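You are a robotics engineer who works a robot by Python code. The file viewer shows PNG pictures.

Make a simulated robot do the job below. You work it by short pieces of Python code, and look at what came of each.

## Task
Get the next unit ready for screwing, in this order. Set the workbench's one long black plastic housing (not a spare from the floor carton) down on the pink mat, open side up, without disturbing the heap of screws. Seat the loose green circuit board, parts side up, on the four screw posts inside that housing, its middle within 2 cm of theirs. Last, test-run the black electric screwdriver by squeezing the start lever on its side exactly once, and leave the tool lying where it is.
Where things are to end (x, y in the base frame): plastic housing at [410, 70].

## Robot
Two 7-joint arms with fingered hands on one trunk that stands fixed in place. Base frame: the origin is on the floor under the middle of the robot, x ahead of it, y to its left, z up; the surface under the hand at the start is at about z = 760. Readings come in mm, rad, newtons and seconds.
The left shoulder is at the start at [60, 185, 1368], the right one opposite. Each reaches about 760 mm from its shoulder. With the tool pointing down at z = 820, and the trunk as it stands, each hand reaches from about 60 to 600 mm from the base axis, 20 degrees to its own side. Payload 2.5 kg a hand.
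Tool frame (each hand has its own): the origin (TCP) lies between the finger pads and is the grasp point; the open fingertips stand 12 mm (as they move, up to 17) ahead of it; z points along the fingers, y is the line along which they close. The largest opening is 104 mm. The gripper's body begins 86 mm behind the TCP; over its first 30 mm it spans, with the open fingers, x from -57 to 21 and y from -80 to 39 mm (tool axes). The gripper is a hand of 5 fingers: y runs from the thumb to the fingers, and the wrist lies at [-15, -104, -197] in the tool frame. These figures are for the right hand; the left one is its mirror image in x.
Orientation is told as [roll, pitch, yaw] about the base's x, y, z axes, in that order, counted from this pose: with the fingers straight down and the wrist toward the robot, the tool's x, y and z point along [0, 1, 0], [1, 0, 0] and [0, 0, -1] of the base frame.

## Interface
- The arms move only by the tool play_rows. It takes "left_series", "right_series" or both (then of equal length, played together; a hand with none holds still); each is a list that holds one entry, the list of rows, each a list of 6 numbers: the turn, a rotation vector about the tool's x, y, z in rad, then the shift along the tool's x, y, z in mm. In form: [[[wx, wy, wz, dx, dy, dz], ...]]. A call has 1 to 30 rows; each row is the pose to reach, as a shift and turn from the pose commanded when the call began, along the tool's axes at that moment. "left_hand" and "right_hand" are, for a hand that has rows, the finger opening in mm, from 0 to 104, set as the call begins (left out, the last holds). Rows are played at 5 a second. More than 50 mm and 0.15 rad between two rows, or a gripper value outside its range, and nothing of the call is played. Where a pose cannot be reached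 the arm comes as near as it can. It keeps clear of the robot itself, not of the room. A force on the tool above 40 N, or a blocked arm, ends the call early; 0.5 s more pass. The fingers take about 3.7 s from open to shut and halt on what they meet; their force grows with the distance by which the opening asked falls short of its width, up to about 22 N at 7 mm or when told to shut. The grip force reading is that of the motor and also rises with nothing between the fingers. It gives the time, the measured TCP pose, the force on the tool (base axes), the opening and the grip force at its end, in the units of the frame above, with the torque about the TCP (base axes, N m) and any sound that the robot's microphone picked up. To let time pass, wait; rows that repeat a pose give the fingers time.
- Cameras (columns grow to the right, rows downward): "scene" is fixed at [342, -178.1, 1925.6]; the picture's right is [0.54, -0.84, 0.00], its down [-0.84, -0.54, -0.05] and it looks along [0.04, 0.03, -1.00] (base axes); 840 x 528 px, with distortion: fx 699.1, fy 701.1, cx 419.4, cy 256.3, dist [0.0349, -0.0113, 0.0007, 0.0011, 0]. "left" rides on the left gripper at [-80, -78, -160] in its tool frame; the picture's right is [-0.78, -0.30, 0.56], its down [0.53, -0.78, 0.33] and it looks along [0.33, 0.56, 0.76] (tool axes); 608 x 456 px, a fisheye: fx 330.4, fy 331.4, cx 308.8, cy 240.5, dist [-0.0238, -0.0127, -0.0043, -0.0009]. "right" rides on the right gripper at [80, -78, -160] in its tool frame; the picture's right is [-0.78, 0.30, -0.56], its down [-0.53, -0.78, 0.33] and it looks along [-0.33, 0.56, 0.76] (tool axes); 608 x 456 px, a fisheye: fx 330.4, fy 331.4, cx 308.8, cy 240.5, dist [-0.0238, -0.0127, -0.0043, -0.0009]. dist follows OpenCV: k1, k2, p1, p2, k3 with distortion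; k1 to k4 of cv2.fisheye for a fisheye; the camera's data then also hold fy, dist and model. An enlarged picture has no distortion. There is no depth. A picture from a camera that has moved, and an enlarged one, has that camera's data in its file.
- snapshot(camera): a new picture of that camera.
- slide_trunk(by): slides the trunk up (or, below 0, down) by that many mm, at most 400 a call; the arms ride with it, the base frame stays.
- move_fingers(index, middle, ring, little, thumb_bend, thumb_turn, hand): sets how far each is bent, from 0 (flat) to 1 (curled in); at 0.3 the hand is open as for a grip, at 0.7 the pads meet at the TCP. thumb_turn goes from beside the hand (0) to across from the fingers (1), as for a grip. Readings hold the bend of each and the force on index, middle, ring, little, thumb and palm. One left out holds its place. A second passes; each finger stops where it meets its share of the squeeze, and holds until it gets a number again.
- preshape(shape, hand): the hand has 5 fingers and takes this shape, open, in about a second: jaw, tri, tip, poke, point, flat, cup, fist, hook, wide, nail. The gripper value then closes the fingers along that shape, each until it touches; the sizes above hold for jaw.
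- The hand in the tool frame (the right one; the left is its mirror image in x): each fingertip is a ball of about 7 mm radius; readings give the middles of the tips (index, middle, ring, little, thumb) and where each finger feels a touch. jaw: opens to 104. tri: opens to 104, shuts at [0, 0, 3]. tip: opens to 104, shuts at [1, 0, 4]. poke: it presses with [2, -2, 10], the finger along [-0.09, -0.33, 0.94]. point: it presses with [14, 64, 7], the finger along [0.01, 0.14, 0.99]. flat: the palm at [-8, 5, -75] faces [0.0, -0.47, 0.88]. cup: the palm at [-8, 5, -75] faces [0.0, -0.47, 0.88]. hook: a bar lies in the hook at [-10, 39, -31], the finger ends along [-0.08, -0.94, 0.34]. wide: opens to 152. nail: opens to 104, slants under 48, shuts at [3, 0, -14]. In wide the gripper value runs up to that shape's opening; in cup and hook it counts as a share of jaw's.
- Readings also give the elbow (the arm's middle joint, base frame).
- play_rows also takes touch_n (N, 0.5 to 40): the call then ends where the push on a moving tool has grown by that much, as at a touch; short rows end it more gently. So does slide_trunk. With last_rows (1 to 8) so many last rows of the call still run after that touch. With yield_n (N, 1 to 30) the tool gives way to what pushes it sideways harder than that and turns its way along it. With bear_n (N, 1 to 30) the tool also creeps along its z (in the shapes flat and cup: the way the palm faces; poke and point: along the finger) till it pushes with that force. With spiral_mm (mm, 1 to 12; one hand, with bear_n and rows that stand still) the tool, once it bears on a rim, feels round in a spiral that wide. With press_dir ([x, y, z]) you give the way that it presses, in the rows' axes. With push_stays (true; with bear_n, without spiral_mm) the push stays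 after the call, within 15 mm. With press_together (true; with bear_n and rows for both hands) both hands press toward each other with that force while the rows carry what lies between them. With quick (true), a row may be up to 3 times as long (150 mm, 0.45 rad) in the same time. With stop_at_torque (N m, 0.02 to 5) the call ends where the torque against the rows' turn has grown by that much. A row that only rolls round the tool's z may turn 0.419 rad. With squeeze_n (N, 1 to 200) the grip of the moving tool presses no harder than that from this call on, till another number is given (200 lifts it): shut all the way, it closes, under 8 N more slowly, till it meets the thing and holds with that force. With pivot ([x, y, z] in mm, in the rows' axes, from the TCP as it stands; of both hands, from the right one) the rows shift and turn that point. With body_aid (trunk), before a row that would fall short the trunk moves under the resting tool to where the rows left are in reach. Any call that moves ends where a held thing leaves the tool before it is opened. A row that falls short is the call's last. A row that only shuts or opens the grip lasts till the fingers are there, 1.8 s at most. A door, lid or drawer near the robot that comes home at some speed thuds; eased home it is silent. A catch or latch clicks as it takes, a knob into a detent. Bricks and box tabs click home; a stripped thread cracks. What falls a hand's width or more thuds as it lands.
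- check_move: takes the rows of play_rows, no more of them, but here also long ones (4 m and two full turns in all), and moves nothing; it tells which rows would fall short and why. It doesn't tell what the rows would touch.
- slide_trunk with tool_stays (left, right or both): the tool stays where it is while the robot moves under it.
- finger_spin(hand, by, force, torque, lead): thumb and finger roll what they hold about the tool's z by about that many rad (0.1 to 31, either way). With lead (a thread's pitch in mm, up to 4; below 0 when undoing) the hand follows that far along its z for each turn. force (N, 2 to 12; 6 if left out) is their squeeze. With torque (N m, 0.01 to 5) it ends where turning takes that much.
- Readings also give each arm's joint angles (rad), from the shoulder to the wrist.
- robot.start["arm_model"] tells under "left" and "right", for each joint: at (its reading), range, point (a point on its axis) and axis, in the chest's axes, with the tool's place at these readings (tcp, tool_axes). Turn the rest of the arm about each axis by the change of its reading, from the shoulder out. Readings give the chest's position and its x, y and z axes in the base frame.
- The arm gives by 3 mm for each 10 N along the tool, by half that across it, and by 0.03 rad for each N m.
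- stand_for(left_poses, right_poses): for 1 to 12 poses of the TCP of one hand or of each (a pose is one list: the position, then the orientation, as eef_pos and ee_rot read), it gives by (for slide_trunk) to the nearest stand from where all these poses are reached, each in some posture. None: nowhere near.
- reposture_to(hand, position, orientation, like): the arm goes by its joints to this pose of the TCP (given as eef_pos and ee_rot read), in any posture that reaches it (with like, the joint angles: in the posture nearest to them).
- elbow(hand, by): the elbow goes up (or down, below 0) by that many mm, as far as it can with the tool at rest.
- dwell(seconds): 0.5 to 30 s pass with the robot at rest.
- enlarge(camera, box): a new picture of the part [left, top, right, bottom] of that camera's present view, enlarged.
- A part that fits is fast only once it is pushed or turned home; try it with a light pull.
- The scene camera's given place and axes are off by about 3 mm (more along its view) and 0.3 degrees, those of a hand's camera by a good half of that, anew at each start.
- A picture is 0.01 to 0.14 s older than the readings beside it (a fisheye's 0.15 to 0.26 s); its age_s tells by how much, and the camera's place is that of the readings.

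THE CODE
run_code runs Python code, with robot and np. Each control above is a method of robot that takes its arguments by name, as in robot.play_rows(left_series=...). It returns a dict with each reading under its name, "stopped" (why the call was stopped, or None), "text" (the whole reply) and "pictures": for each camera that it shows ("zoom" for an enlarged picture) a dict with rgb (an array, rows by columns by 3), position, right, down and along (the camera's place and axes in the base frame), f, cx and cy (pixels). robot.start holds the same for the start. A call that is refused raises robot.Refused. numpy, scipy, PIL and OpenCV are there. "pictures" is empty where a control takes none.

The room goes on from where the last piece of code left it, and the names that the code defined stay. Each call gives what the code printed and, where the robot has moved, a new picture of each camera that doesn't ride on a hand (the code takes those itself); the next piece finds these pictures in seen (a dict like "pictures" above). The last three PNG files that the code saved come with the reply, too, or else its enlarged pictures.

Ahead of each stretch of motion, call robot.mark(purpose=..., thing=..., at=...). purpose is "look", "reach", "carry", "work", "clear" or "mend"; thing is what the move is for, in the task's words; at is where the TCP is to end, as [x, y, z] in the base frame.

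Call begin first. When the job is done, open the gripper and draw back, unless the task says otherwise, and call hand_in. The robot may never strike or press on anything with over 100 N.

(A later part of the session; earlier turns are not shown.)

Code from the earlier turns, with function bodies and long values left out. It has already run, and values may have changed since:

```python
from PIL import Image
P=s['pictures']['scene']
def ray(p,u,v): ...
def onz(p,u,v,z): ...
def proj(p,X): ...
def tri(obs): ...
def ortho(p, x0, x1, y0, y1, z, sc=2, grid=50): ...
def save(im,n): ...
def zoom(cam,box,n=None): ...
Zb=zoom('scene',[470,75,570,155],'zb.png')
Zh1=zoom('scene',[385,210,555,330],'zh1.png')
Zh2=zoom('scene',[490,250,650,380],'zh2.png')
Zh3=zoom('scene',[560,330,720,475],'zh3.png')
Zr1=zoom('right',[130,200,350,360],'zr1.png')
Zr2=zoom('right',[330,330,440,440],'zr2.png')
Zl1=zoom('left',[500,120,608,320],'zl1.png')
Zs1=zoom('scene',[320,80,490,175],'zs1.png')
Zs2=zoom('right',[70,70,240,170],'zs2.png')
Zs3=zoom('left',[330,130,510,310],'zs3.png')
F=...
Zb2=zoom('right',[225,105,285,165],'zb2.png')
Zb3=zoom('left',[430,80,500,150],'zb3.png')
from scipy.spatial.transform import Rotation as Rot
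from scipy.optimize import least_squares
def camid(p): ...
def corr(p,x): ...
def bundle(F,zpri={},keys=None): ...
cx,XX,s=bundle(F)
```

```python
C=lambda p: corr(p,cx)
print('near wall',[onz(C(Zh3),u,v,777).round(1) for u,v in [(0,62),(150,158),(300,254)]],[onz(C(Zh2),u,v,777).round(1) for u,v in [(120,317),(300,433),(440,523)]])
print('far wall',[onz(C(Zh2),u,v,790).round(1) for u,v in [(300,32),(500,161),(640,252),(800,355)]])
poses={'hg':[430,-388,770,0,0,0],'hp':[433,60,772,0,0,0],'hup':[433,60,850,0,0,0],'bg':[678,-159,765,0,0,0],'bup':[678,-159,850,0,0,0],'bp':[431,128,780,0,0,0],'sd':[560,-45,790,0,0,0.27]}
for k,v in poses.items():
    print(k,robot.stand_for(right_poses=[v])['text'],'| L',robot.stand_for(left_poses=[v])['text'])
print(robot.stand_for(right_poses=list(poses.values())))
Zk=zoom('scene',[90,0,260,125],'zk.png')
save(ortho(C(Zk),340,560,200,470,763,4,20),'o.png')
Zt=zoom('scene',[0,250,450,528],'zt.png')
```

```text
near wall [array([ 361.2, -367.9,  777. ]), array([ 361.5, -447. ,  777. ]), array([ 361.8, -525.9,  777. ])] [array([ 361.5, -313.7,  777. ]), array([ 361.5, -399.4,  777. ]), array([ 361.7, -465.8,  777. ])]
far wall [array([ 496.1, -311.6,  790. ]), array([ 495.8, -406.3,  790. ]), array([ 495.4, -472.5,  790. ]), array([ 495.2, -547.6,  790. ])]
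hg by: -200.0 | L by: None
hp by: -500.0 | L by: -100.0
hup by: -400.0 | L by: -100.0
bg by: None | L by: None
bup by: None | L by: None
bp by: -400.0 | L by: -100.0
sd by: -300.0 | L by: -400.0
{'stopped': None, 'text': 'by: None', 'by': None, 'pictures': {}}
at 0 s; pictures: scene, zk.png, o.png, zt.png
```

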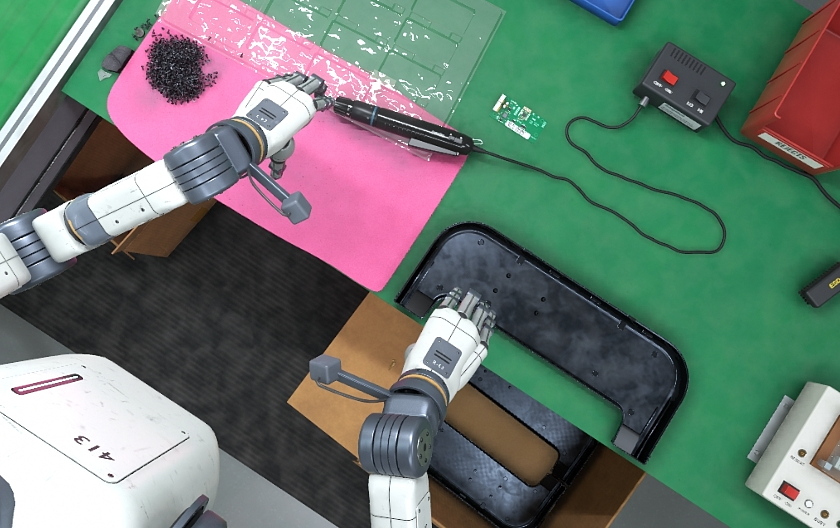

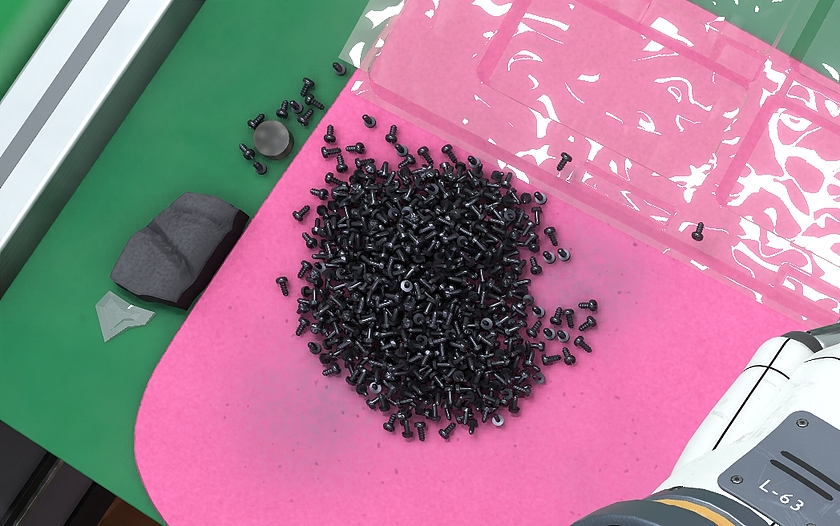

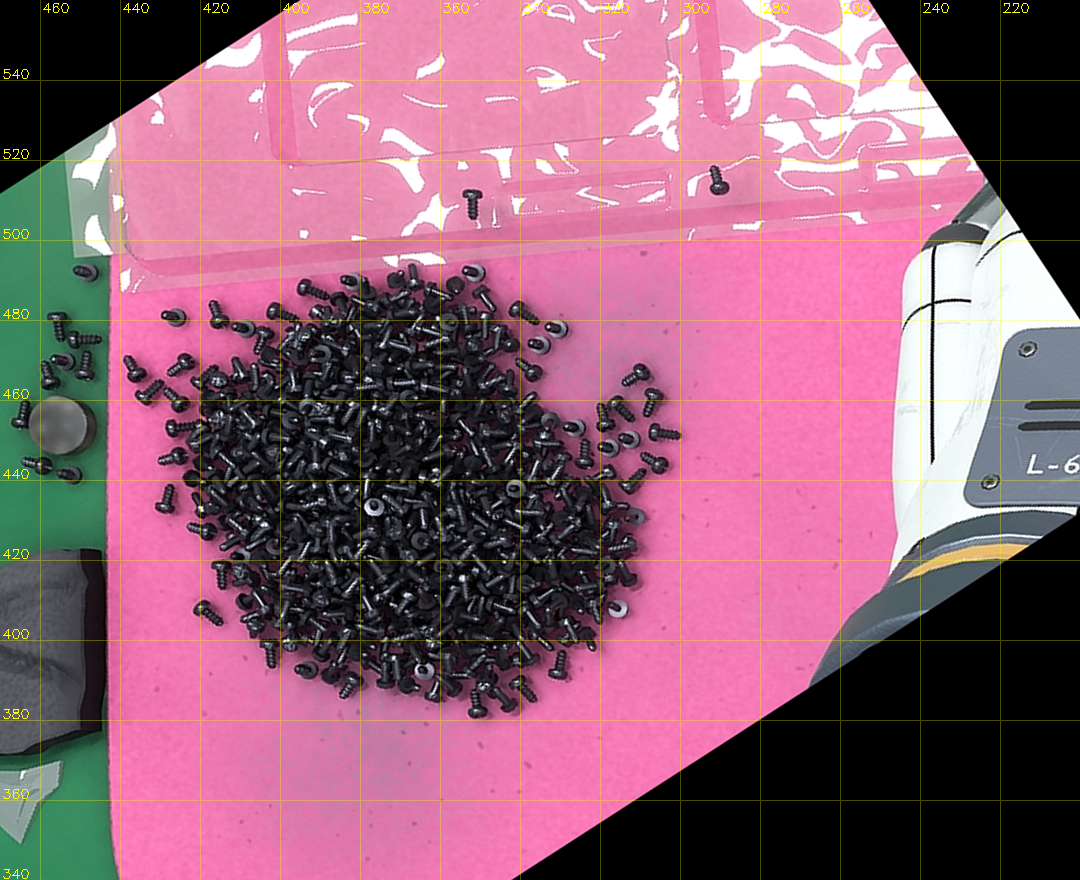

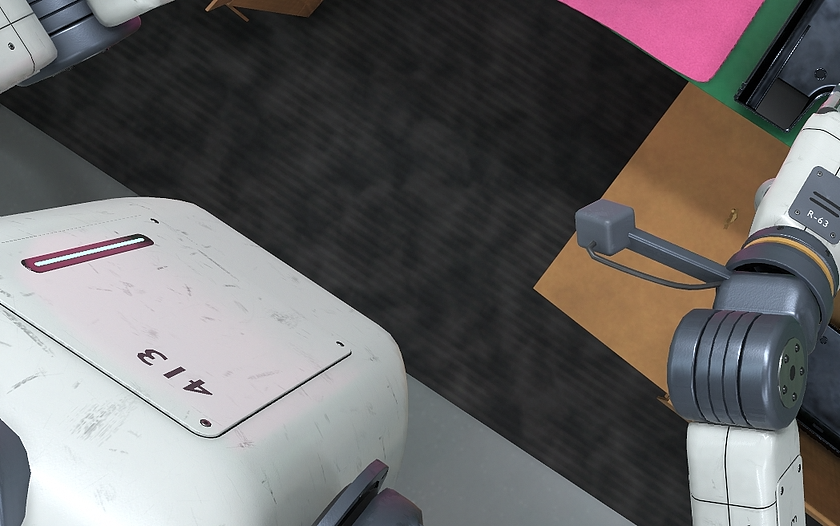

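```python
AM=robot.start['arm_model']
R0=np.array([[0,1,0],[1,0,0],[0,0,-1.]]).T
def Rrpy(r): return Rot.from_euler('xyz',r).as_matrix()@R0
def rpyR(R): return Rot.from_matrix(R@R0.T).as_euler('xyz')
def fk(h,q,cz=1368.0):
    m=AM[h];R=np.eye(3);t=np.zeros(3);pts=[]
    for i in range(7):
        a=np.array(m['axis'][i]);a=a/np.linalg.norm(a);p=np.array(m['point'][i])
        pts.append(R@p+t)
        Ri=Rot.from_rotvec(a*(q[i]-m['at'][i])).as_matrix()
        t=t+R@(p-Ri@p);R=R@Ri
    c=np.array([0,0,cz])
    return R@np.array(m['tcp'])+t+c,R@np.array(m['tool_axes']).T,np.array(pts)+c
def ik(h,pos,R,cz,q0=None,w=0.3):
    m=AM[h];lo,hi=np.array(m['range']).T
    q0=np.clip(np.array(m['at'] if q0 is None else q0),lo+.02,hi-.02)
    def r(q):
        p,Rr,_=fk(h,q,cz)
        return np.concatenate([p-pos,200*Rot.from_matrix(Rr@R.T).as_rotvec(),w*(q-q0)])
    s=least_squares(r,q0,bounds=(lo,hi))
    return s.x,np.linalg.norm(s.fun[:3]),np.linalg.norm(s.fun[3:6])/200
m=AM['right'];pts=np.array(m['point'])
for q4 in [0.035,0.1,0.2,0.3,0.4,0.5,0.8]:
    q=np.array(m['at']);q[3]=q4;_,_,pp=fk('right',q);print(q4,np.linalg.norm(pp[5]-pp[1]))
def wd(h,pos,rpy,cz):
    R=Rrpy(rpy);s=1 if h=='right' else -1
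    w=np.array(pos)+R@np.array([-15*s,-104,-197]);return np.linalg.norm(w-[60,-185*s,cz]).round(0),w.round(0)
for k,v in poses.items():
    print(k,[wd('right',v[:3],v[3:],cz)[0] for cz in [1268,1168,1068,1018,968,868]],[wd('left',v[:3],v[3:],cz)[0] for cz in [1268,1168,1068,1018,968,868]])
for x in [640,650,660,670,678]:
    print(x,[robot.stand_for(right_poses=[[x,-159,775,0,p,0]])['by'] for p in [0,-.05,-.1,-.15,-.2,-.3]])
```

```text
0.035 530.6054518588869
0.1 531.3239578134286
0.2 531.3339032921497
0.3 530.016267523424
0.4 527.3743474812944
0.5 523.4147538578538
0.8 503.7453447176712
hg [np.float64(457.0), np.float64(398.0), np.float64(358.0), np.float64(348.0), np.float64(344.0), np.float64(358.0)] [np.float64(688.0), np.float64(650.0), np.float64(626.0), np.float64(620.0), np.float64(618.0), np.float64(626.0)]
hp [np.float64(463.0), np.float64(406.0), np.float64(368.0), np.float64(357.0), np.float64(354.0), np.float64(368.0)] [np.float64(417.0), np.float64(352.0), np.float64(307.0), np.float64(295.0), np.float64(291.0), np.float64(308.0)]
hup [np.float64(417.0), np.float64(374.0), np.float64(355.0), np.float64(355.0), np.float64(363.0), np.float64(397.0)] [np.float64(365.0), np.float64(315.0), np.float64(291.0), np.float64(292.0), np.float64(301.0), np.float64(341.0)]
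bg [np.float64(598.0), np.float64(554.0), np.float64(525.0), np.float64(517.0), np.float64(514.0), np.float64(523.0)] [np.float64(683.0), np.float64(644.0), np.float64(619.0), np.float64(613.0), np.float64(610.0), np.float64(617.0)]
bup [np.float64(560.0), np.float64(528.0), np.float64(515.0), np.float64(515.0), np.float64(520.0), np.float64(544.0)] [np.float64(649.0), np.float64(622.0), np.float64(611.0), np.float64(611.0), np.float64(615.0), np.float64(636.0)]
bp [np.float64(495.0), np.float64(443.0), np.float64(410.0), np.float64(402.0), np.float64(400.0), np.float64(415.0)] [np.float64(397.0), np.float64(331.0), np.float64(285.0), np.float64(273.0), np.float64(270.0), np.float64(291.0)]
sd [np.float64(502.0), np.float64(453.0), np.float64(423.0), np.float64(417.0), np.float64(416.0), np.float64(432.0)] [np.float64(543.0), np.float64(499.0), np.float64(472.0), np.float64(466.0), np.float64(465.0), np.float64(480.0)]
640 [-400.0, -400.0, -400.0, -400.0, -400.0, -400.0]
650 [-400.0, -400.0, -400.0, -400.0, -400.0, -400.0]
660 [-400.0, -400.0, -400.0, -400.0, -400.0, -400.0]
670 [None, -400.0, -400.0, -400.0, -400.0, -400.0]
678 [None, -400.0, -400.0, -400.0, -400.0, -400.0]
at 0 s; pictures: scene
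```

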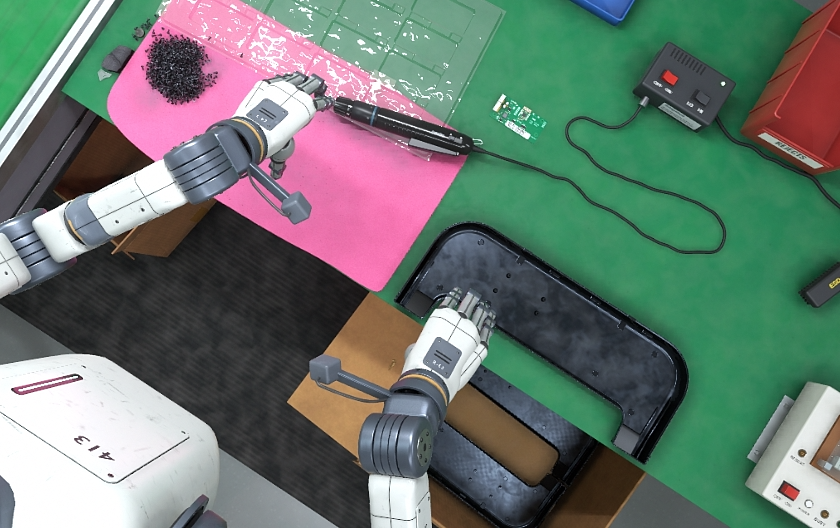

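```python
from scipy.spatial.transform import Slerp
from scipy.interpolate import PchipInterpolator
cmd={h:(np.array(robot.start[h+'_eef_pos'],float),Rrpy(robot.start[h+'_ee_rot'])) for h in ['left','right']}
cmd['left']=(np.array([432.6,65.6,1008.7]),Rrpy([0,0,0]));cmd['right']=(np.array([309.8,-225.6,1035.8]),Rrpy([0,0,0.001]))
def rows_of(h,poses):
    p0,R=cmd[h]
    return [[float(a) for a in np.concatenate([Rot.from_matrix(R.T@Ri).as_rotvec(),R.T@(np.array(p)-p0)])] for p,Ri in poses]
def path(h,way,rpy=None,n=None,step=35,ease=True):
    p0,Ra=cmd[h];Rb=Ra if rpy is None else Rrpy(rpy)
    W=np.array([p0]+[np.array(w,float) for w in way])
    d=np.r_[0,np.cumsum(np.linalg.norm(np.diff(W,axis=0),axis=1)+1e-6)]
    ang=np.linalg.norm(Rot.from_matrix(Ra.T@Rb).as_rotvec())
    k=1.5 if ease else 1
    if n is None: n=int(max(2,np.ceil(k*d[-1]/step),np.ceil(k*ang/0.12)))
    t=np.arange(1,n+1)/n
    if ease: t=t*t*(3-2*t)
    f=PchipInterpolator(d/d[-1],W,axis=0);sl=Slerp([0,1],Rot.from_matrix([Ra,Rb]))
    return [(f(a),sl(a).as_matrix()) for a in t]
def show(r,hs=('right',)):
    print('t',r['time_s'],'stopped:',r['stopped'],'chest',r.get('chest position'))
    for h in hs:
        print({k[len(h)+1:]:(np.round(v,3).tolist() if not isinstance(v,(str,dict)) and v is not None and 'touch' not in k else v) for k,v in r.items() if k.startswith(h+'_')})
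    for k,v in r.items():
        if not k.startswith(('left_','right_')) and k not in('time_s','stopped','text','pictures','chest position','chest axes','trunk travel left (down, up)'): print(k,v)
def play(left=None,right=None,check=False,**kw):
    a={}
    if left: a['left_series']=[rows_of('left',left)]
    if right: a['right_series']=[rows_of('right',right)]
    if check:
        r=robot.check_move(**a);print(r['text']);return r
    r=robot.play_rows(**a,**kw)
    global last;last=r
    for h,ps in(('left',left),('right',right)):
        if ps:
            if r['stopped'] or 'bear_n' in kw: cmd[h]=(np.array(r[h+'_eef_pos'],float),Rrpy(r[h+'_ee_rot']))
            else: cmd[h]=(np.array(ps[-1][0]),ps[-1][1])
    show(r,[h for h,ps in(('left',left),('right',right)) if ps]);return r
for h,pos in [('left',[350,420,900]),('left',[380,420,900]),('right',[428,-388,850]),('right',[428,-388,765]),('right',[430,-170,810]),('right',[433,60,810]),('right',[433,128,850]),('right',[678,-159,765]),('right',[678,-159,850])]:
    q,e,er=ik(h,np.array(pos,float),R0,1018.);print(h,pos,q.round(2),round(e,1),round(er,3),fk(h,q,1018)[2][3].round(0))
L=path('left',[[400,250,975],[360,420,910]],n=15);Rr=path('right',[[400,-345,940],[428,-388,850]],[0,0,0],n=15)
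play(L,Rr,check=True)
```

```text
left [350, 420, 900] [ 0.27  0.91  0.72  1.99  1.07 -2.01 -0.05] 0.0 0.0 [116. 407. 873.]
left [380, 420, 900] [ 0.43  0.87  0.57  1.91  0.96 -2.01 -0.09] 0.0 0.0 [145. 398. 874.]
right [428, -388, 850] [ 0.18  1.17  0.25  1.89  1.16 -1.46  0.2 ] 0.0 0.0 [  97. -436.  923.]
right [428, -388, 765] [-0.05  1.07  0.25  1.87  1.03 -1.24  0.16] 0.0 0.0 [  74. -424.  891.]
right [430, -170, 810] [ 0.52  0.53 -0.31  2.25  0.48 -1.91  0.58] 0.0 0.0 [ 195. -315.  823.]
right [433, 60, 810] [ 0.81 -0.09 -0.87  1.84  0.07 -2.01  0.9 ] 0.0 0.0 [ 262. -146.  842.]
right [433, 128, 850] [ 1.06 -0.26 -0.98  1.58  0.23 -2.01  1.08] 0.0 0.0 [ 290. -100.  903.]
right [678, -159, 765] [ 1.17  0.07 -0.31  0.62  0.24 -1.12  0.13] 0.0 0.0 [ 316. -199.  931.]
right [678, -159, 850] [ 1.32  0.08 -0.31  0.66  0.26 -1.3   0.13] 0.0 0.0 [ 326. -200.  970.]
every row is in reach
left fingertips at the last pose, as now bent (base frame): [[418.0, 414.0, 907.0], [419.0, 431.0, 906.0], [420.0, 448.0, 910.0], [417.0, 463.0, 929.0], [301.0, 420.0, 908.0]]
right fingertips at the last pose, as now bent (base frame): [[486.0, -382.0, 847.0], [487.0, -399.0, 846.0], [487.0, -416.0, 850.0], [485.0, -431.0, 869.0], [369.0, -388.0, 848.0]]
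at 0 s; pictures: scene
```

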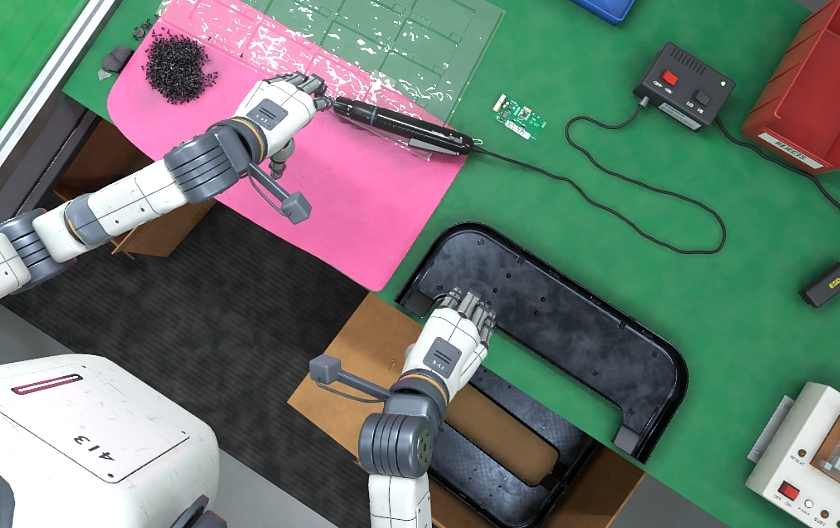

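```python
print([onz(P,u,v,z).round(0) for u,v in [(117,0),(0,168)] for z in [760,820]])
def camat(h,pos,R):
    s=1 if h=='right' else -1
    q=dict(P0right);q['position']=np.array(pos)+R@np.array([80*s,-78,-160.])
    q['right']=R@np.array([-0.7763,0.2957*s,-0.5567*s]);q['down']=R@np.array([-0.535*s,-0.7762,0.3337]);q['along']=R@np.array([-0.3335*s,0.5568,0.7608]);return q
for pos,rpy in [([400,380,900],[0,-.35,-.25]),([380,380,900],[0,-.25,-.3]),([360,380,900],[0,-.25,-.3])]:
    R=Rrpy(rpy);c=camat('left',pos,R)
    q,e,er=ik('left',np.array(pos,float),R,1018.)
    print(pos,rpy,c['position'].round(0),proj(c,[[431,128,772],[430,300,770],[560,-40,790]]).round(0).tolist(),q.round(2),fk('left',q,1018)[2][3].round(0))
L=path('left',[[412,230,975],[380,380,900]],[0,-.25,-.3],n=14);Rr=path('right',[[400,-345,940],[428,-388,850]],[0,0,0],n=14)
play(L,Rr,check=True)
```

```text
[array([482., 519., 760.]), array([475., 483., 820.]), array([141., 522., 760.]), array([151., 486., 820.])]
[400, 380, 900] [0, -0.35, -0.25] [ 256.  334. 1024.] [[563.0, 168.0], [458.0, 289.0], [540.0, 64.0]] [ 0.35  0.61  0.79  2.04  1.08 -1.84 -0.36] [145. 352. 823.]
[380, 380, 900] [0, -0.25, -0.3] [ 246.  338. 1036.] [[531.0, 146.0], [434.0, 263.0], [507.0, 46.0]] [ 0.39  0.65  0.79  2.02  1.1  -1.99 -0.36] [152. 360. 833.]
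[360, 380, 900] [0, -0.25, -0.3] [ 226.  338. 1036.] [[517.0, 140.0], [422.0, 253.0], [497.0, 44.0]] [ 0.33  0.66  0.86  2.07  1.17 -2.01 -0.34] [138. 363. 830.]
every row is in reach
left fingertips at the last pose, as now bent (base frame): [[432.0, 358.0, 912.0], [438.0, 373.0, 911.0], [443.0, 390.0, 915.0], [440.0, 406.0, 933.0], [325.0, 397.0, 884.0]]
right fingertips at the last pose, as now bent (base frame): [[486.0, -382.0, 847.0], [487.0, -399.0, 846.0], [487.0, -416.0, 850.0], [485.0, -431.0, 869.0], [369.0, -388.0, 848.0]]
at 0 s; pictures: scene
```

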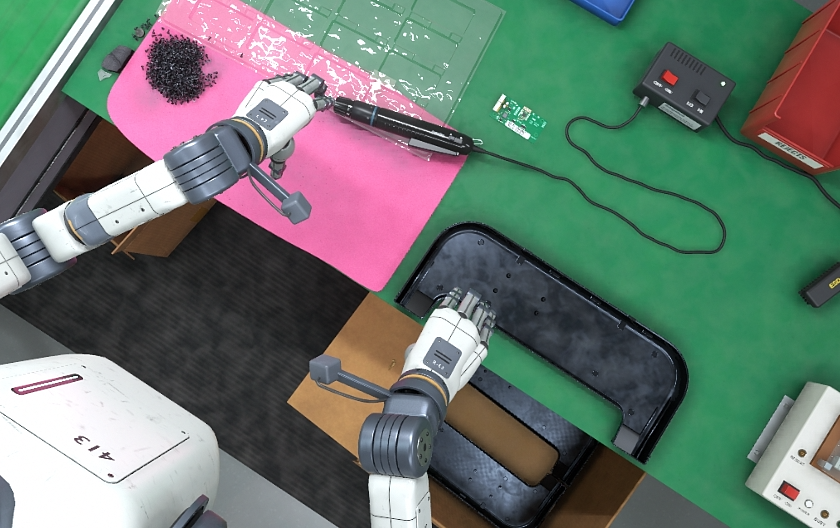

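```python
robot.mark(purpose='reach',thing='plastic housing',at=[428,-388,850])
r=robot.preshape(shape='wide',hand='right');show(r)
L=path('left',[[415,225,975],[390,370,900]],[0,-.35,-.3],n=14);Rr=path('right',[[400,-345,940],[428,-388,850]],[0,0,0],n=14)
r=play(L,Rr,right_hand=152)
for k,v in poses.items():
    print(k,robot.stand_for(right_poses=[v])['text'])
p=robot.snapshot(camera='right')['pictures']['right'];P1r=p
Image.fromarray(p['rgb']).resize((1216,912),Image.LANCZOS).save('right.png')
p=robot.snapshot(camera='left')['pictures']['left'];P1l=p
Image.fromarray(p['rgb']).resize((1216,912),Image.LANCZOS).save('left.png')
```

```text
t 0.9 stopped: None chest [-0.7, -0.7, 1368.7]
{'eef_pos': [309.7, -225.5, 1036.1], 'ee_rot': [0.0, 0.001, 0.001], 'ft_force': [0.4, 0.3, 0.1], 'torque': [-0.03, -0.04, -0.01], 'width': 147.8, 'finger_force': 0.0, 'shape': 'wide', 'bend': [0.15, 0.18, 0.16, 0.04, 0.0, 1.0], 'finger forces': [0.1, 0.1, 0.1, 0.0, 0.1, 0.0], 'fingertips': [[6.6, 81.5, -14.6], [-10.8, 80.4, -11.3], [-28.2, 79.1, -12.9], [-44.9, 74.3, -34.5], [0.1, -82.8, -13.0]], 'joint angles': [-0.501, 0.831, 0.009, 2.496, 0.337, -1.239, 0.668], 'elbow': [-11.9, -383.8, 1198.4]}
t 4.2 stopped: None chest [-0.7, -0.7, 1368.7]
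{'eef_pos': [389.2, 369.6, 899.9], 'ee_rot': [-0.003, -0.353, -0.298], 'ft_force': [0.0, 0.4, -0.4], 'torque': [0.0, -0.02, -0.02], 'width': 103.7, 'finger_force': 0.1, 'shape': 'jaw', 'bend': [0.3, 0.3, 0.3, 0.3, 0.3, 0.97], 'finger forces': [0.0, 0.0, 0.1, 0.0, 0.0, 0.1], 'fingertips': [[-5.4, 58.6, 3.1], [12.0, 58.6, 4.3], [28.0, 60.4, -0.3], [43.0, 57.0, -18.7], [0.3, -59.6, 2.1]], 'joint angles': [-0.026, 1.18, -0.819, 1.339, 0.668, 0.333, 0.431], 'elbow': [68.9, 429.4, 1251.8]}
{'eef_pos': [428.0, -388.8, 849.5], 'ee_rot': [0.0, 0.001, 0.001], 'ft_force': [0.6, 1.0, 0.0], 'torque': [0.0, 0.02, 0.01], 'width': 151.8, 'finger_force': 0.1, 'shape': 'wide', 'bend': [0.14, 0.16, 0.13, 0.01, 0.0, 1.0], 'finger forces': [0.1, 0.0, 0.1, 0.0, 0.1, 0.0], 'fingertips': [[6.6, 81.5, -14.6], [-11.1, 83.1, -13.4], [-27.9, 84.3, -16.9], [-44.9, 76.0, -36.2], [0.3, -83.8, -15.3]], 'joint angles': [0.098, 0.775, -0.356, 1.127, 0.988, -0.473, -0.173], 'elbow': [98.1, -371.7, 1176.1]}
left joints allow a turn about the tool's z of [4.538, -1.047]
right joints allow a turn about the tool's z of [2.094, 0.0]
hg by: -200.0
hp by: -200.0
hup by: -100.0
bg by: None
bup by: None
bp by: -300.0
sd by: -300.0
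at 4 s; pictures: scene, right.png, left.png
```

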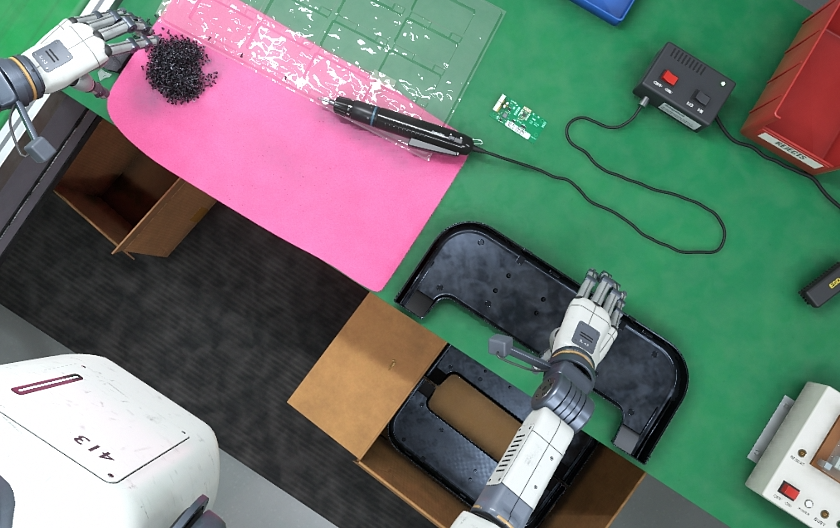

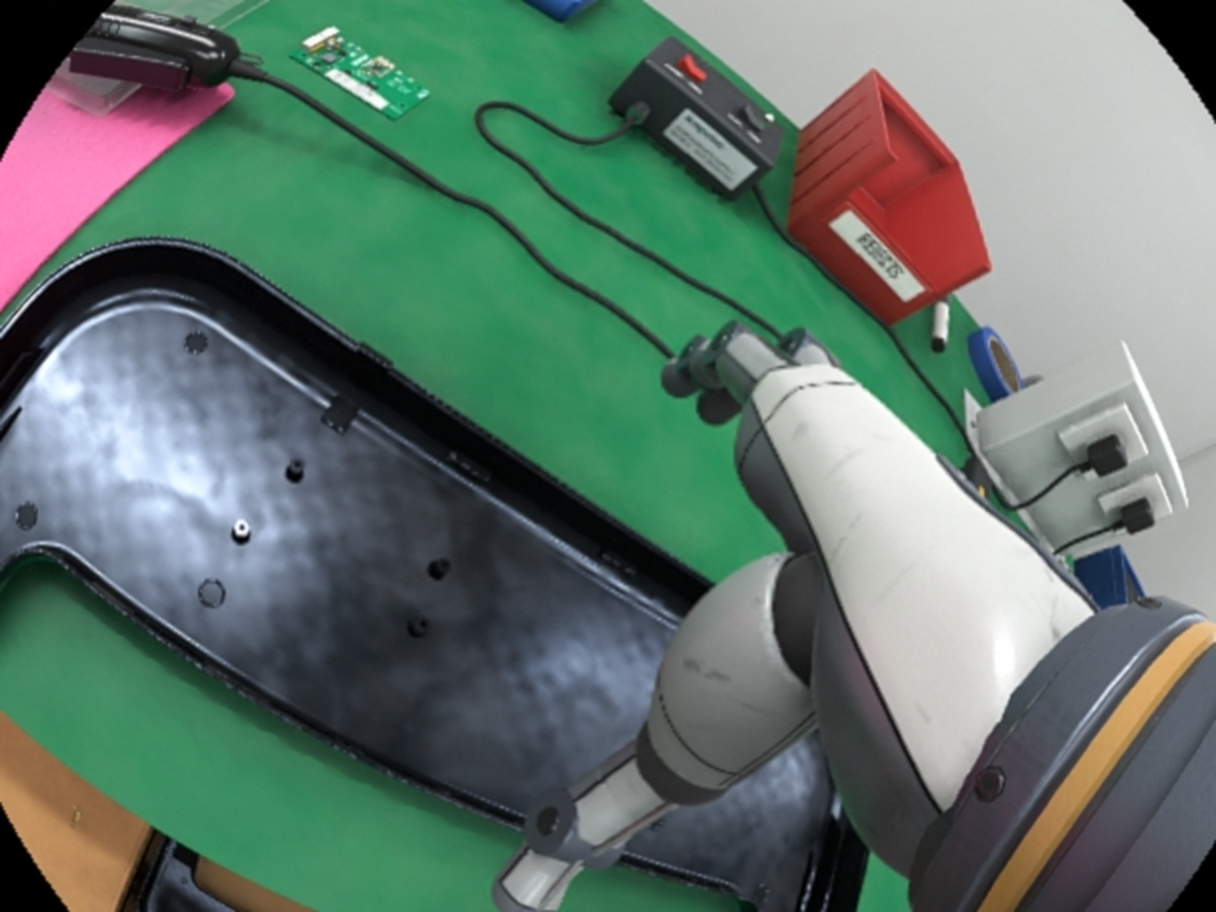

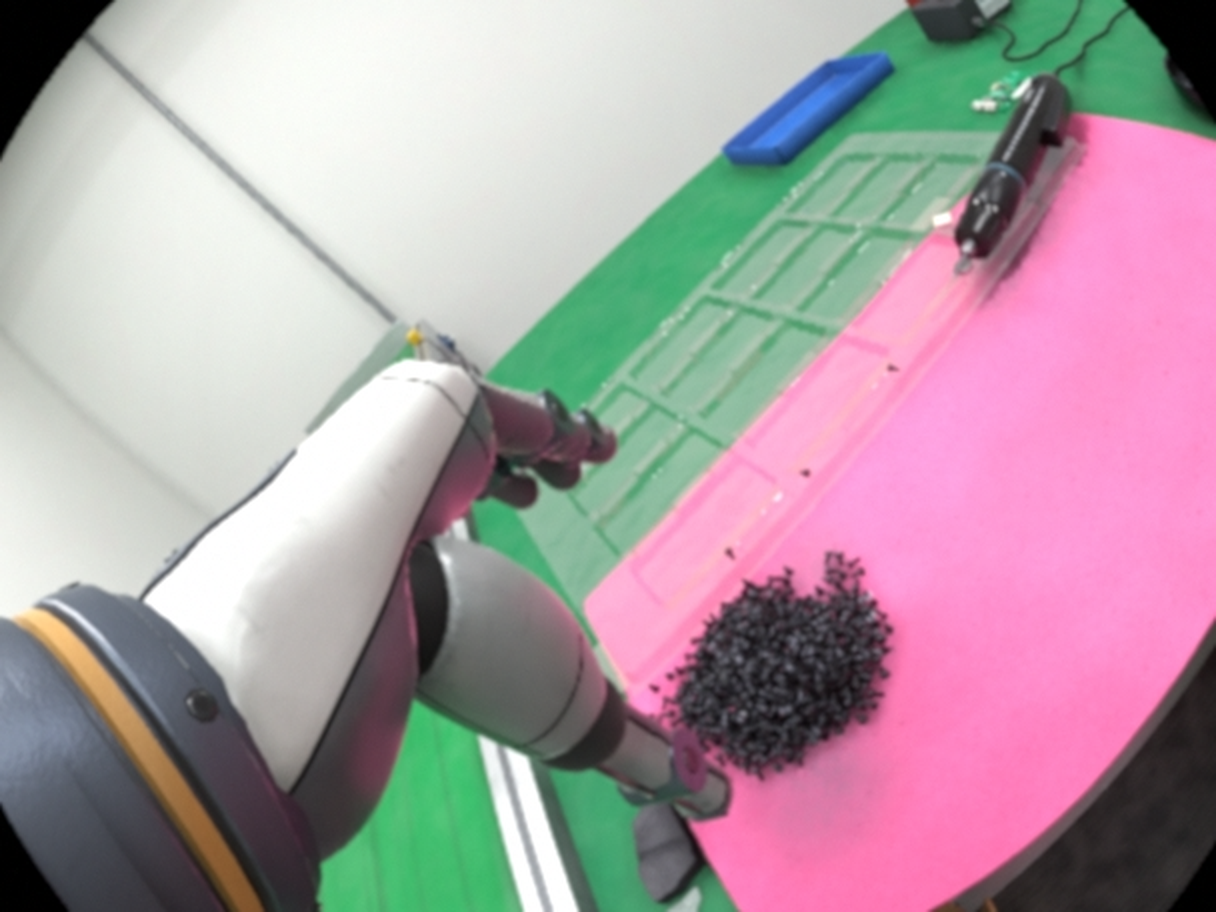

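```python
robot.mark(purpose='reach',thing='plastic housing',at=[428,-388,850])
r=robot.slide_trunk(by=-335,tool_stays='both');show(r,['left','right']);last=r
Zf=zoom('right',[310,140,430,240],'zf.png')
Zf2=zoom('scene',[550,255,650,345],'zf2.png')
Zf3=zoom('right',[200,330,360,456],'zf3.png')
```

```text
t 7.8 stopped: None chest [-0.6, -0.7, 1157.7]
{'eef_pos': [387.3, 368.4, 902.3], 'ee_rot': [-0.003, -0.352, -0.298], 'ft_force': [-0.1, 0.3, -0.6], 'torque': [-0.02, -0.03, -0.04], 'width': 103.7, 'finger_force': 0.1, 'shape': 'jaw', 'bend': [0.3, 0.3, 0.3, 0.3, 0.3, 0.97], 'finger forces': [0.0, 0.0, 0.0, 0.0, 0.0, 0.0], 'fingertips': [[-5.4, 58.6, 3.1], [12.0, 58.6, 4.3], [28.0, 60.4, -0.3], [43.0, 57.0, -18.7], [0.3, -59.6, 2.1]], 'joint angles': [-0.321, 2.155, -0.719, 1.991, 1.546, 0.586, 0.216], 'elbow': [117.3, 417.5, 1283.6]}
{'eef_pos': [427.5, -388.6, 849.9], 'ee_rot': [0.0, 0.001, 0.001], 'ft_force': [0.1, 0.3, 0.6], 'torque': [-0.02, 0.02, -0.01], 'width': 151.8, 'finger_force': 0.0, 'shape': 'wide', 'bend': [0.14, 0.16, 0.13, 0.01, 0.0, 1.0], 'finger forces': [0.0, 0.0, 0.0, 0.1, 0.0, 0.0], 'fingertips': [[6.6, 81.5, -14.6], [-11.1, 83.1, -13.4], [-27.9, 84.3, -16.9], [-44.9, 76.0, -36.2], [0.3, -83.8, -15.3]], 'joint angles': [-0.159, 1.246, 0.028, 1.808, 1.059, -0.89, 0.279], 'elbow': [66.1, -443.5, 1070.3]}
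left hand out of reach, approached as far as the arm can row 1
at 8 s; pictures: scene, zf.png, zf2.png, zf3.png
```

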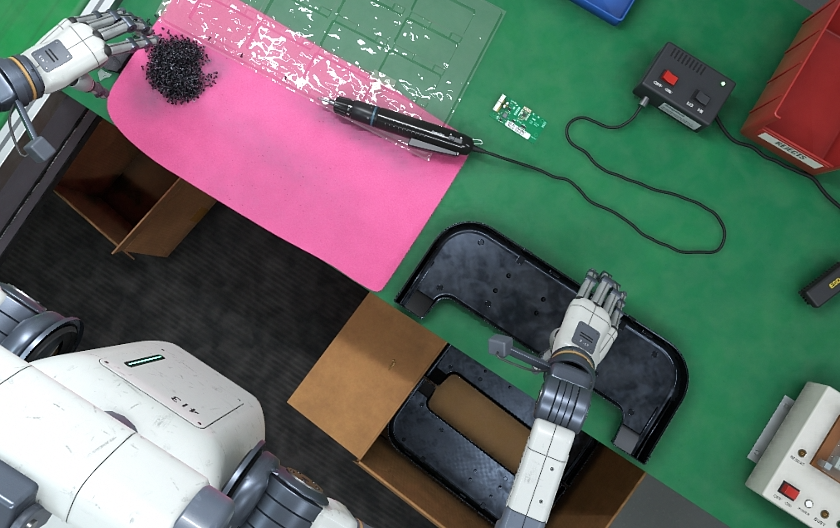

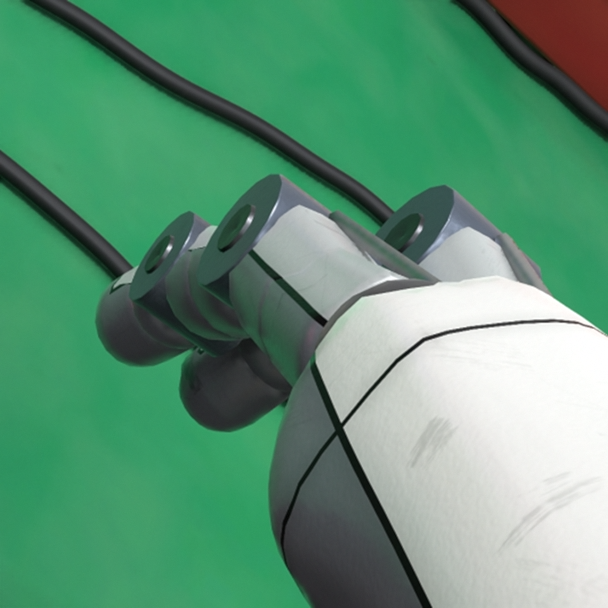

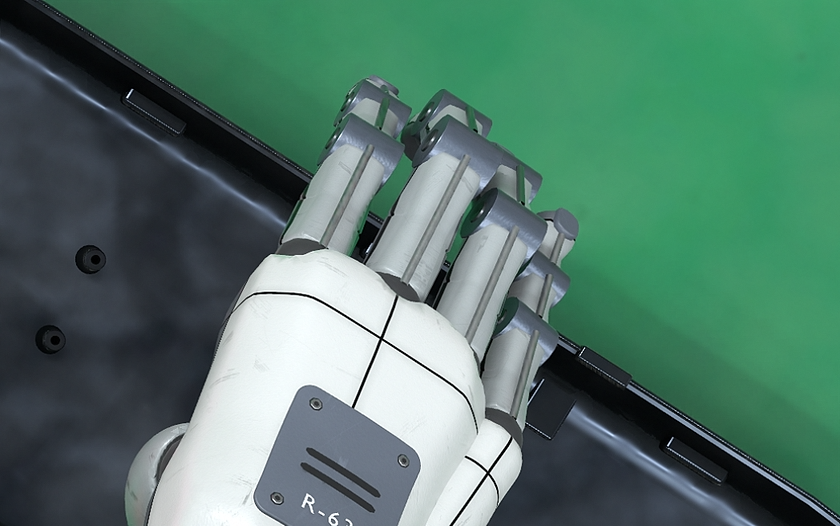

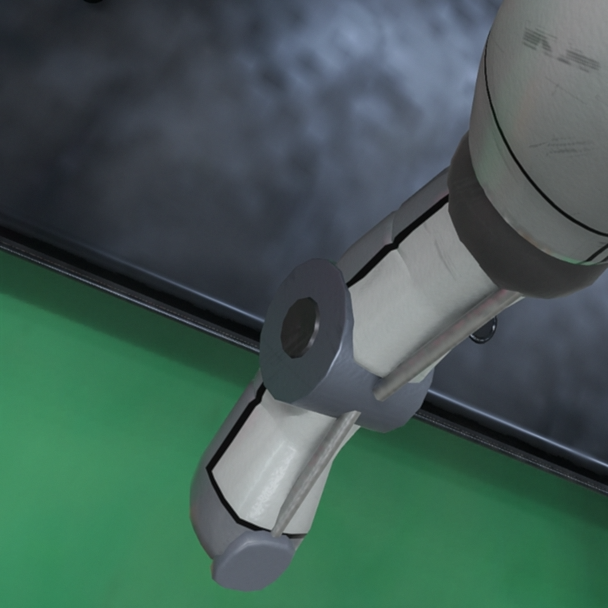

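```python
def tool(r,h='right'): return np.array(r[h+'_eef_pos'],float),Rrpy(r[h+'_ee_rot'])
def ontool(p,u,v,xt,r,h='right'):
    t,R=tool(r,h);o,d=ray(p,u,v);o=R.T@(o-t);d=R.T@d
    return (o+d*(xt-o[0])/d[0]).round(1)
for z in (Zf,Zf3): z['cam']=2
print('DIP',ontool(C(Zf),158,253,15,last),'PIP',ontool(C(Zf),236,227,17,last),'tip',ontool(C(Zf),140,322,6.6,last))
print('thumb IP',ontool(C(Zf3),299,327,11,last),'tip',ontool(C(Zf3),250,520,0.3,last))
print(tri([(C(Zf),158,253),(C(Zf2),346,104)]),tri([(C(Zf),236,227),(C(Zf2),333,140)]))
cmd['left']=tool(last,'left')
Rg=Rrpy([0,-.05,0])
play(right=[([428,-383,765],Rg),([428,-383,815],Rg),([428,-200,820],Rg),([430,0,820],Rg),([432,66,815],Rg),([432,66,766],Rg)],check=True)
Zw=zoom('right',[0,100,200,320],'zw.png');Zw['cam']=2
Zw2=zoom('right',[0,0,140,90],'zw2.png');Zw2['cam']=2
Zl2=zoom('left',[450,20,570,160],'zl2.png');Zl2['cam']=1
```

```text
DIP [ 15.   77.1 -30.7] PIP [ 17.   64.4 -52.1] tip [  6.6  80.7 -15.7]
thumb IP [ 11.  -65.7 -34.8] tip [  0.3 -86.2 -18.8]
(array([ 502.6, -372. ,  882.3]), [0.6, 0.6]) (array([ 490. , -370.1,  903.5]), [0.6, 0.6])
every row is in reach
right fingertips at the last pose, as now bent (base frame): [[513.0, 71.0, 784.0], [514.0, 54.0, 783.0], [515.0, 37.0, 787.0], [506.0, 20.0, 806.0], [347.0, 65.0, 777.0]]
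at 8 s; pictures: scene, zw.png, zw2.png, zl2.png
```

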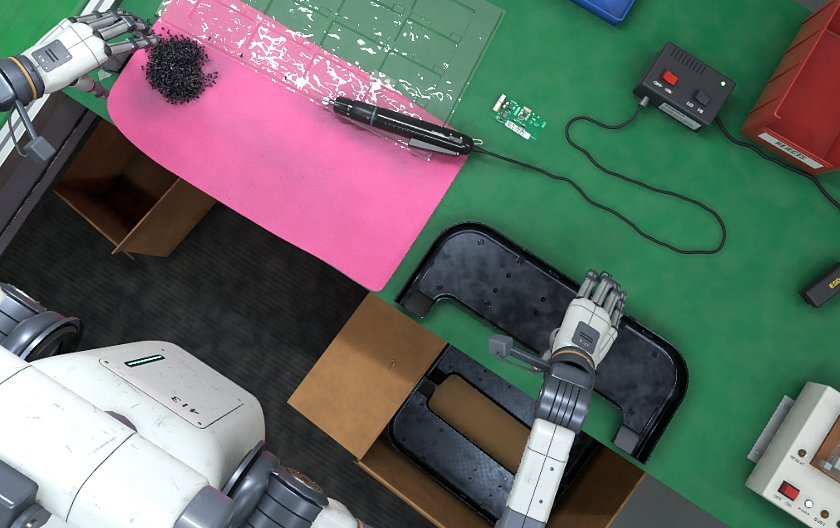

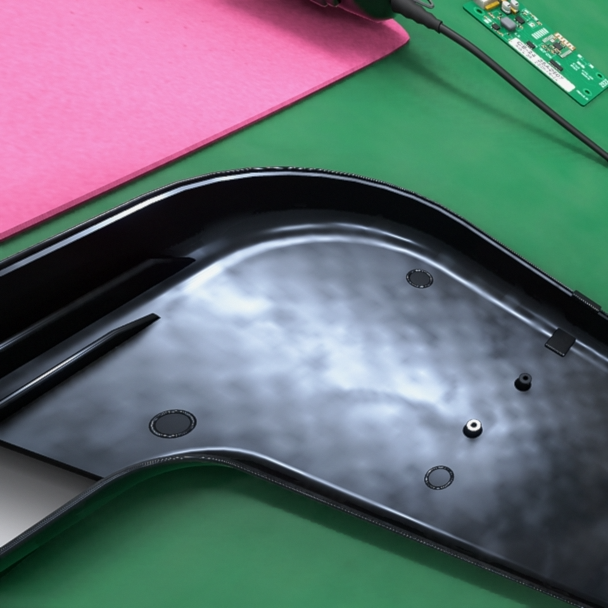

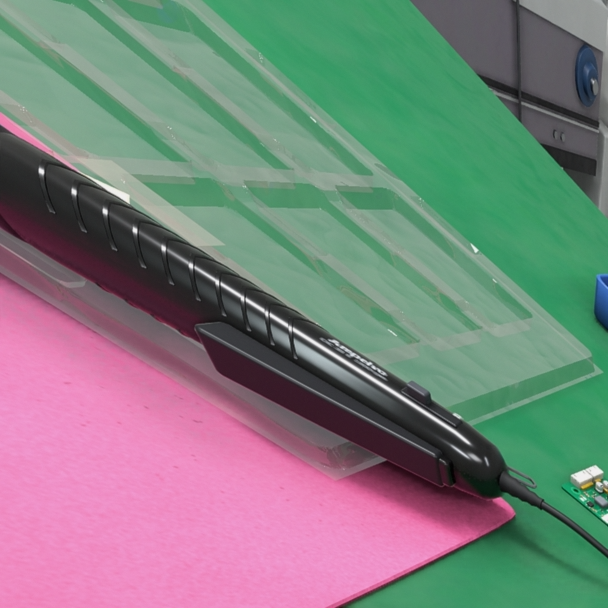

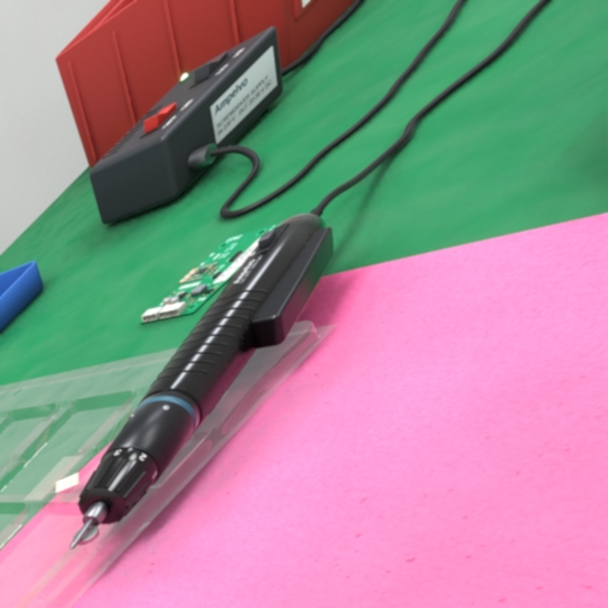

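```python
robot.mark(purpose='reach',thing='plastic housing',at=[429,-384,769])
r=play(right=path('right',[[429,-384.3,769.5]],[0,-.08,0],n=7))
if not r['stopped']:
    r=play(right=[cmd['right']]*2,right_hand=122)
print(r['text'])
def snap(c,n=None):
    p=robot.snapshot(camera=c)['pictures'][c];p['cam']={'scene':0,'left':1,'right':2}[c]
    Image.fromarray(p['rgb']).resize((p['rgb'].shape[1]*2,p['rgb'].shape[0]*2),Image.LANCZOS).save(n or c+'.png');return p
def zoom(cam,box,n=None):
    p=robot.enlarge(camera=cam,box=[int(b) for b in box])['pictures']['zoom'];p['cam']={'scene':0,'left':1,'right':2}[cam]
    if n: save(p['rgb'],n)
    return p
p=snap('right')
z=zoom('scene',[500,250,660,390],'z.png')
```

```text
t 9.5 stopped: None chest [-0.6, -0.7, 1157.8]
{'eef_pos': [428.5, -385.9, 770.0], 'ee_rot': [0.0, -0.077, 0.004], 'ft_force': [-0.1, 0.0, -0.7], 'torque': [-0.01, 0.01, -0.03], 'width': 151.8, 'finger_force': 0.2, 'shape': 'wide', 'bend': [0.14, 0.16, 0.13, 0.01, 0.0, 1.0], 'finger forces': [0.0, 0.0, 0.0, 0.0, 0.0, 0.0], 'fingertips': [[6.6, 81.5, -14.6], [-11.1, 83.1, -13.4], [-27.9, 84.3, -16.9], [-44.9, 76.0, -36.2], [0.3, -83.8, -15.3]], 'joint angles': [-0.168, 1.047, -0.093, 1.672, 0.874, -0.661, 0.213], 'elbow': [58.5, -414.4, 1018.9]}
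right joints allow a turn about the tool's z of [3.142, -1.92]
t 10.6 stopped: None chest [-0.8, -0.6, 1157.8]
{'eef_pos': [429.1, -386.0, 771.5], 'ee_rot': [0.0, -0.077, 0.002], 'ft_force': [0.4, 0.9, 2.0], 'mean force': [0.5, 0.29, 2.21], 'torque': [0.04, -0.06, -0.04], 'width': 138.5, 'finger_force': 5.0, 'shape': 'wide', 'bend': [0.2, 0.22, 0.19, 0.18, 0.0, 1.0], 'finger forces': [3.8, 0.6, 0.8, 0.1, 4.6, 0.1], 'fingertips': [[6.0, 76.2, -7.2], [-11.2, 73.8, -5.5], [-27.8, 75.0, -10.3], [-43.0, 66.0, -26.3], [0.8, -78.0, -8.7]], 'touch': [[7.1, 69.0, -13.5], [-10.7, 67.8, -7.1], [-29.1, 69.1, -14.2], None, [-0.5, -66.9, -14.8]], 'joint angles': [-0.166, 1.049, -0.091, 1.676, 0.876, -0.667, 0.216], 'elbow': [56.3, -419.7, 1019.2]}
right joints allow a turn about the tool's z of [3.142, -1.92]
time_s: 10.6
left_eef_pos: [389.6, 370.0, 901.9]
left_ee_rot: [-0.004, -0.352, -0.297]
left_ft_force: [0.1, -0.1, -0.3]
left_mean force: [-0.06, 0.17, -0.09]
left_torque: [-0.02, -0.01, 0.03]
left_width: 103.7
left_finger_force: 0.1
left_shape: jaw
left_bend: [0.3, 0.3, 0.3, 0.3, 0.3, 0.97]
left_finger forces: [0.1, 0.0, 0.0, 0.0, 0.0, 0.1]
left_fingertips: [[-5.4, 58.6, 3.1], [12.0, 58.6, 4.3], [28.0, 60.4, -0.3], [43.0, 57.0, -18.7], [0.3, -59.6, 2.1]]
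left_joint angles: [-0.323, 2.152, -0.719, 1.99, 1.546, 0.586, 0.215]
left_elbow: [116.2, 417.7, 1283.4]
right_eef_pos: [429.1, -386.0, 771.5]
right_ee_rot: [0.0, -0.077, 0.002]
right_ft_force: [0.4, 0.9, 2.0]
right_mean force: [0.5, 0.29, 2.21]
right_torque: [0.04, -0.06, -0.04]
right_width: 138.5
right_finger_force: 5.0
right_shape: wide
right_bend: [0.2, 0.22, 0.19, 0.18, 0.0, 1.0]
right_finger forces: [3.8, 0.6, 0.8, 0.1, 4.6, 0.1]
right_fingertips: [[6.0, 76.2, -7.2], [-11.2, 73.8, -5.5], [-27.8, 75.0, -10.3], [-43.0, 66.0, -26.3], [0.8, -78.0, -8.7]]
right_touch: [[7.1, 69.0, -13.5], [-10.7, 67.8, -7.1], [-29.1, 69.1, -14.2], -, [-0.5, -66.9, -14.8]]
right_joint angles: [-0.166, 1.049, -0.091, 1.676, 0.876, -0.667, 0.216]
right_elbow: [56.3, -419.7, 1019.2]
right joints allow a turn about the tool's z of: [3.142, -1.92]
trunk travel left (down, up): [-551.0, 389.0]
chest position: [-0.8, -0.6, 1157.8]
chest axes: [[1.0, 0.0, 0.0002], [0.0, 1.0, -0.0002], [-0.0002, 0.0002, 1.0]]
at 11 s; pictures: scene, right.png, z.png
```

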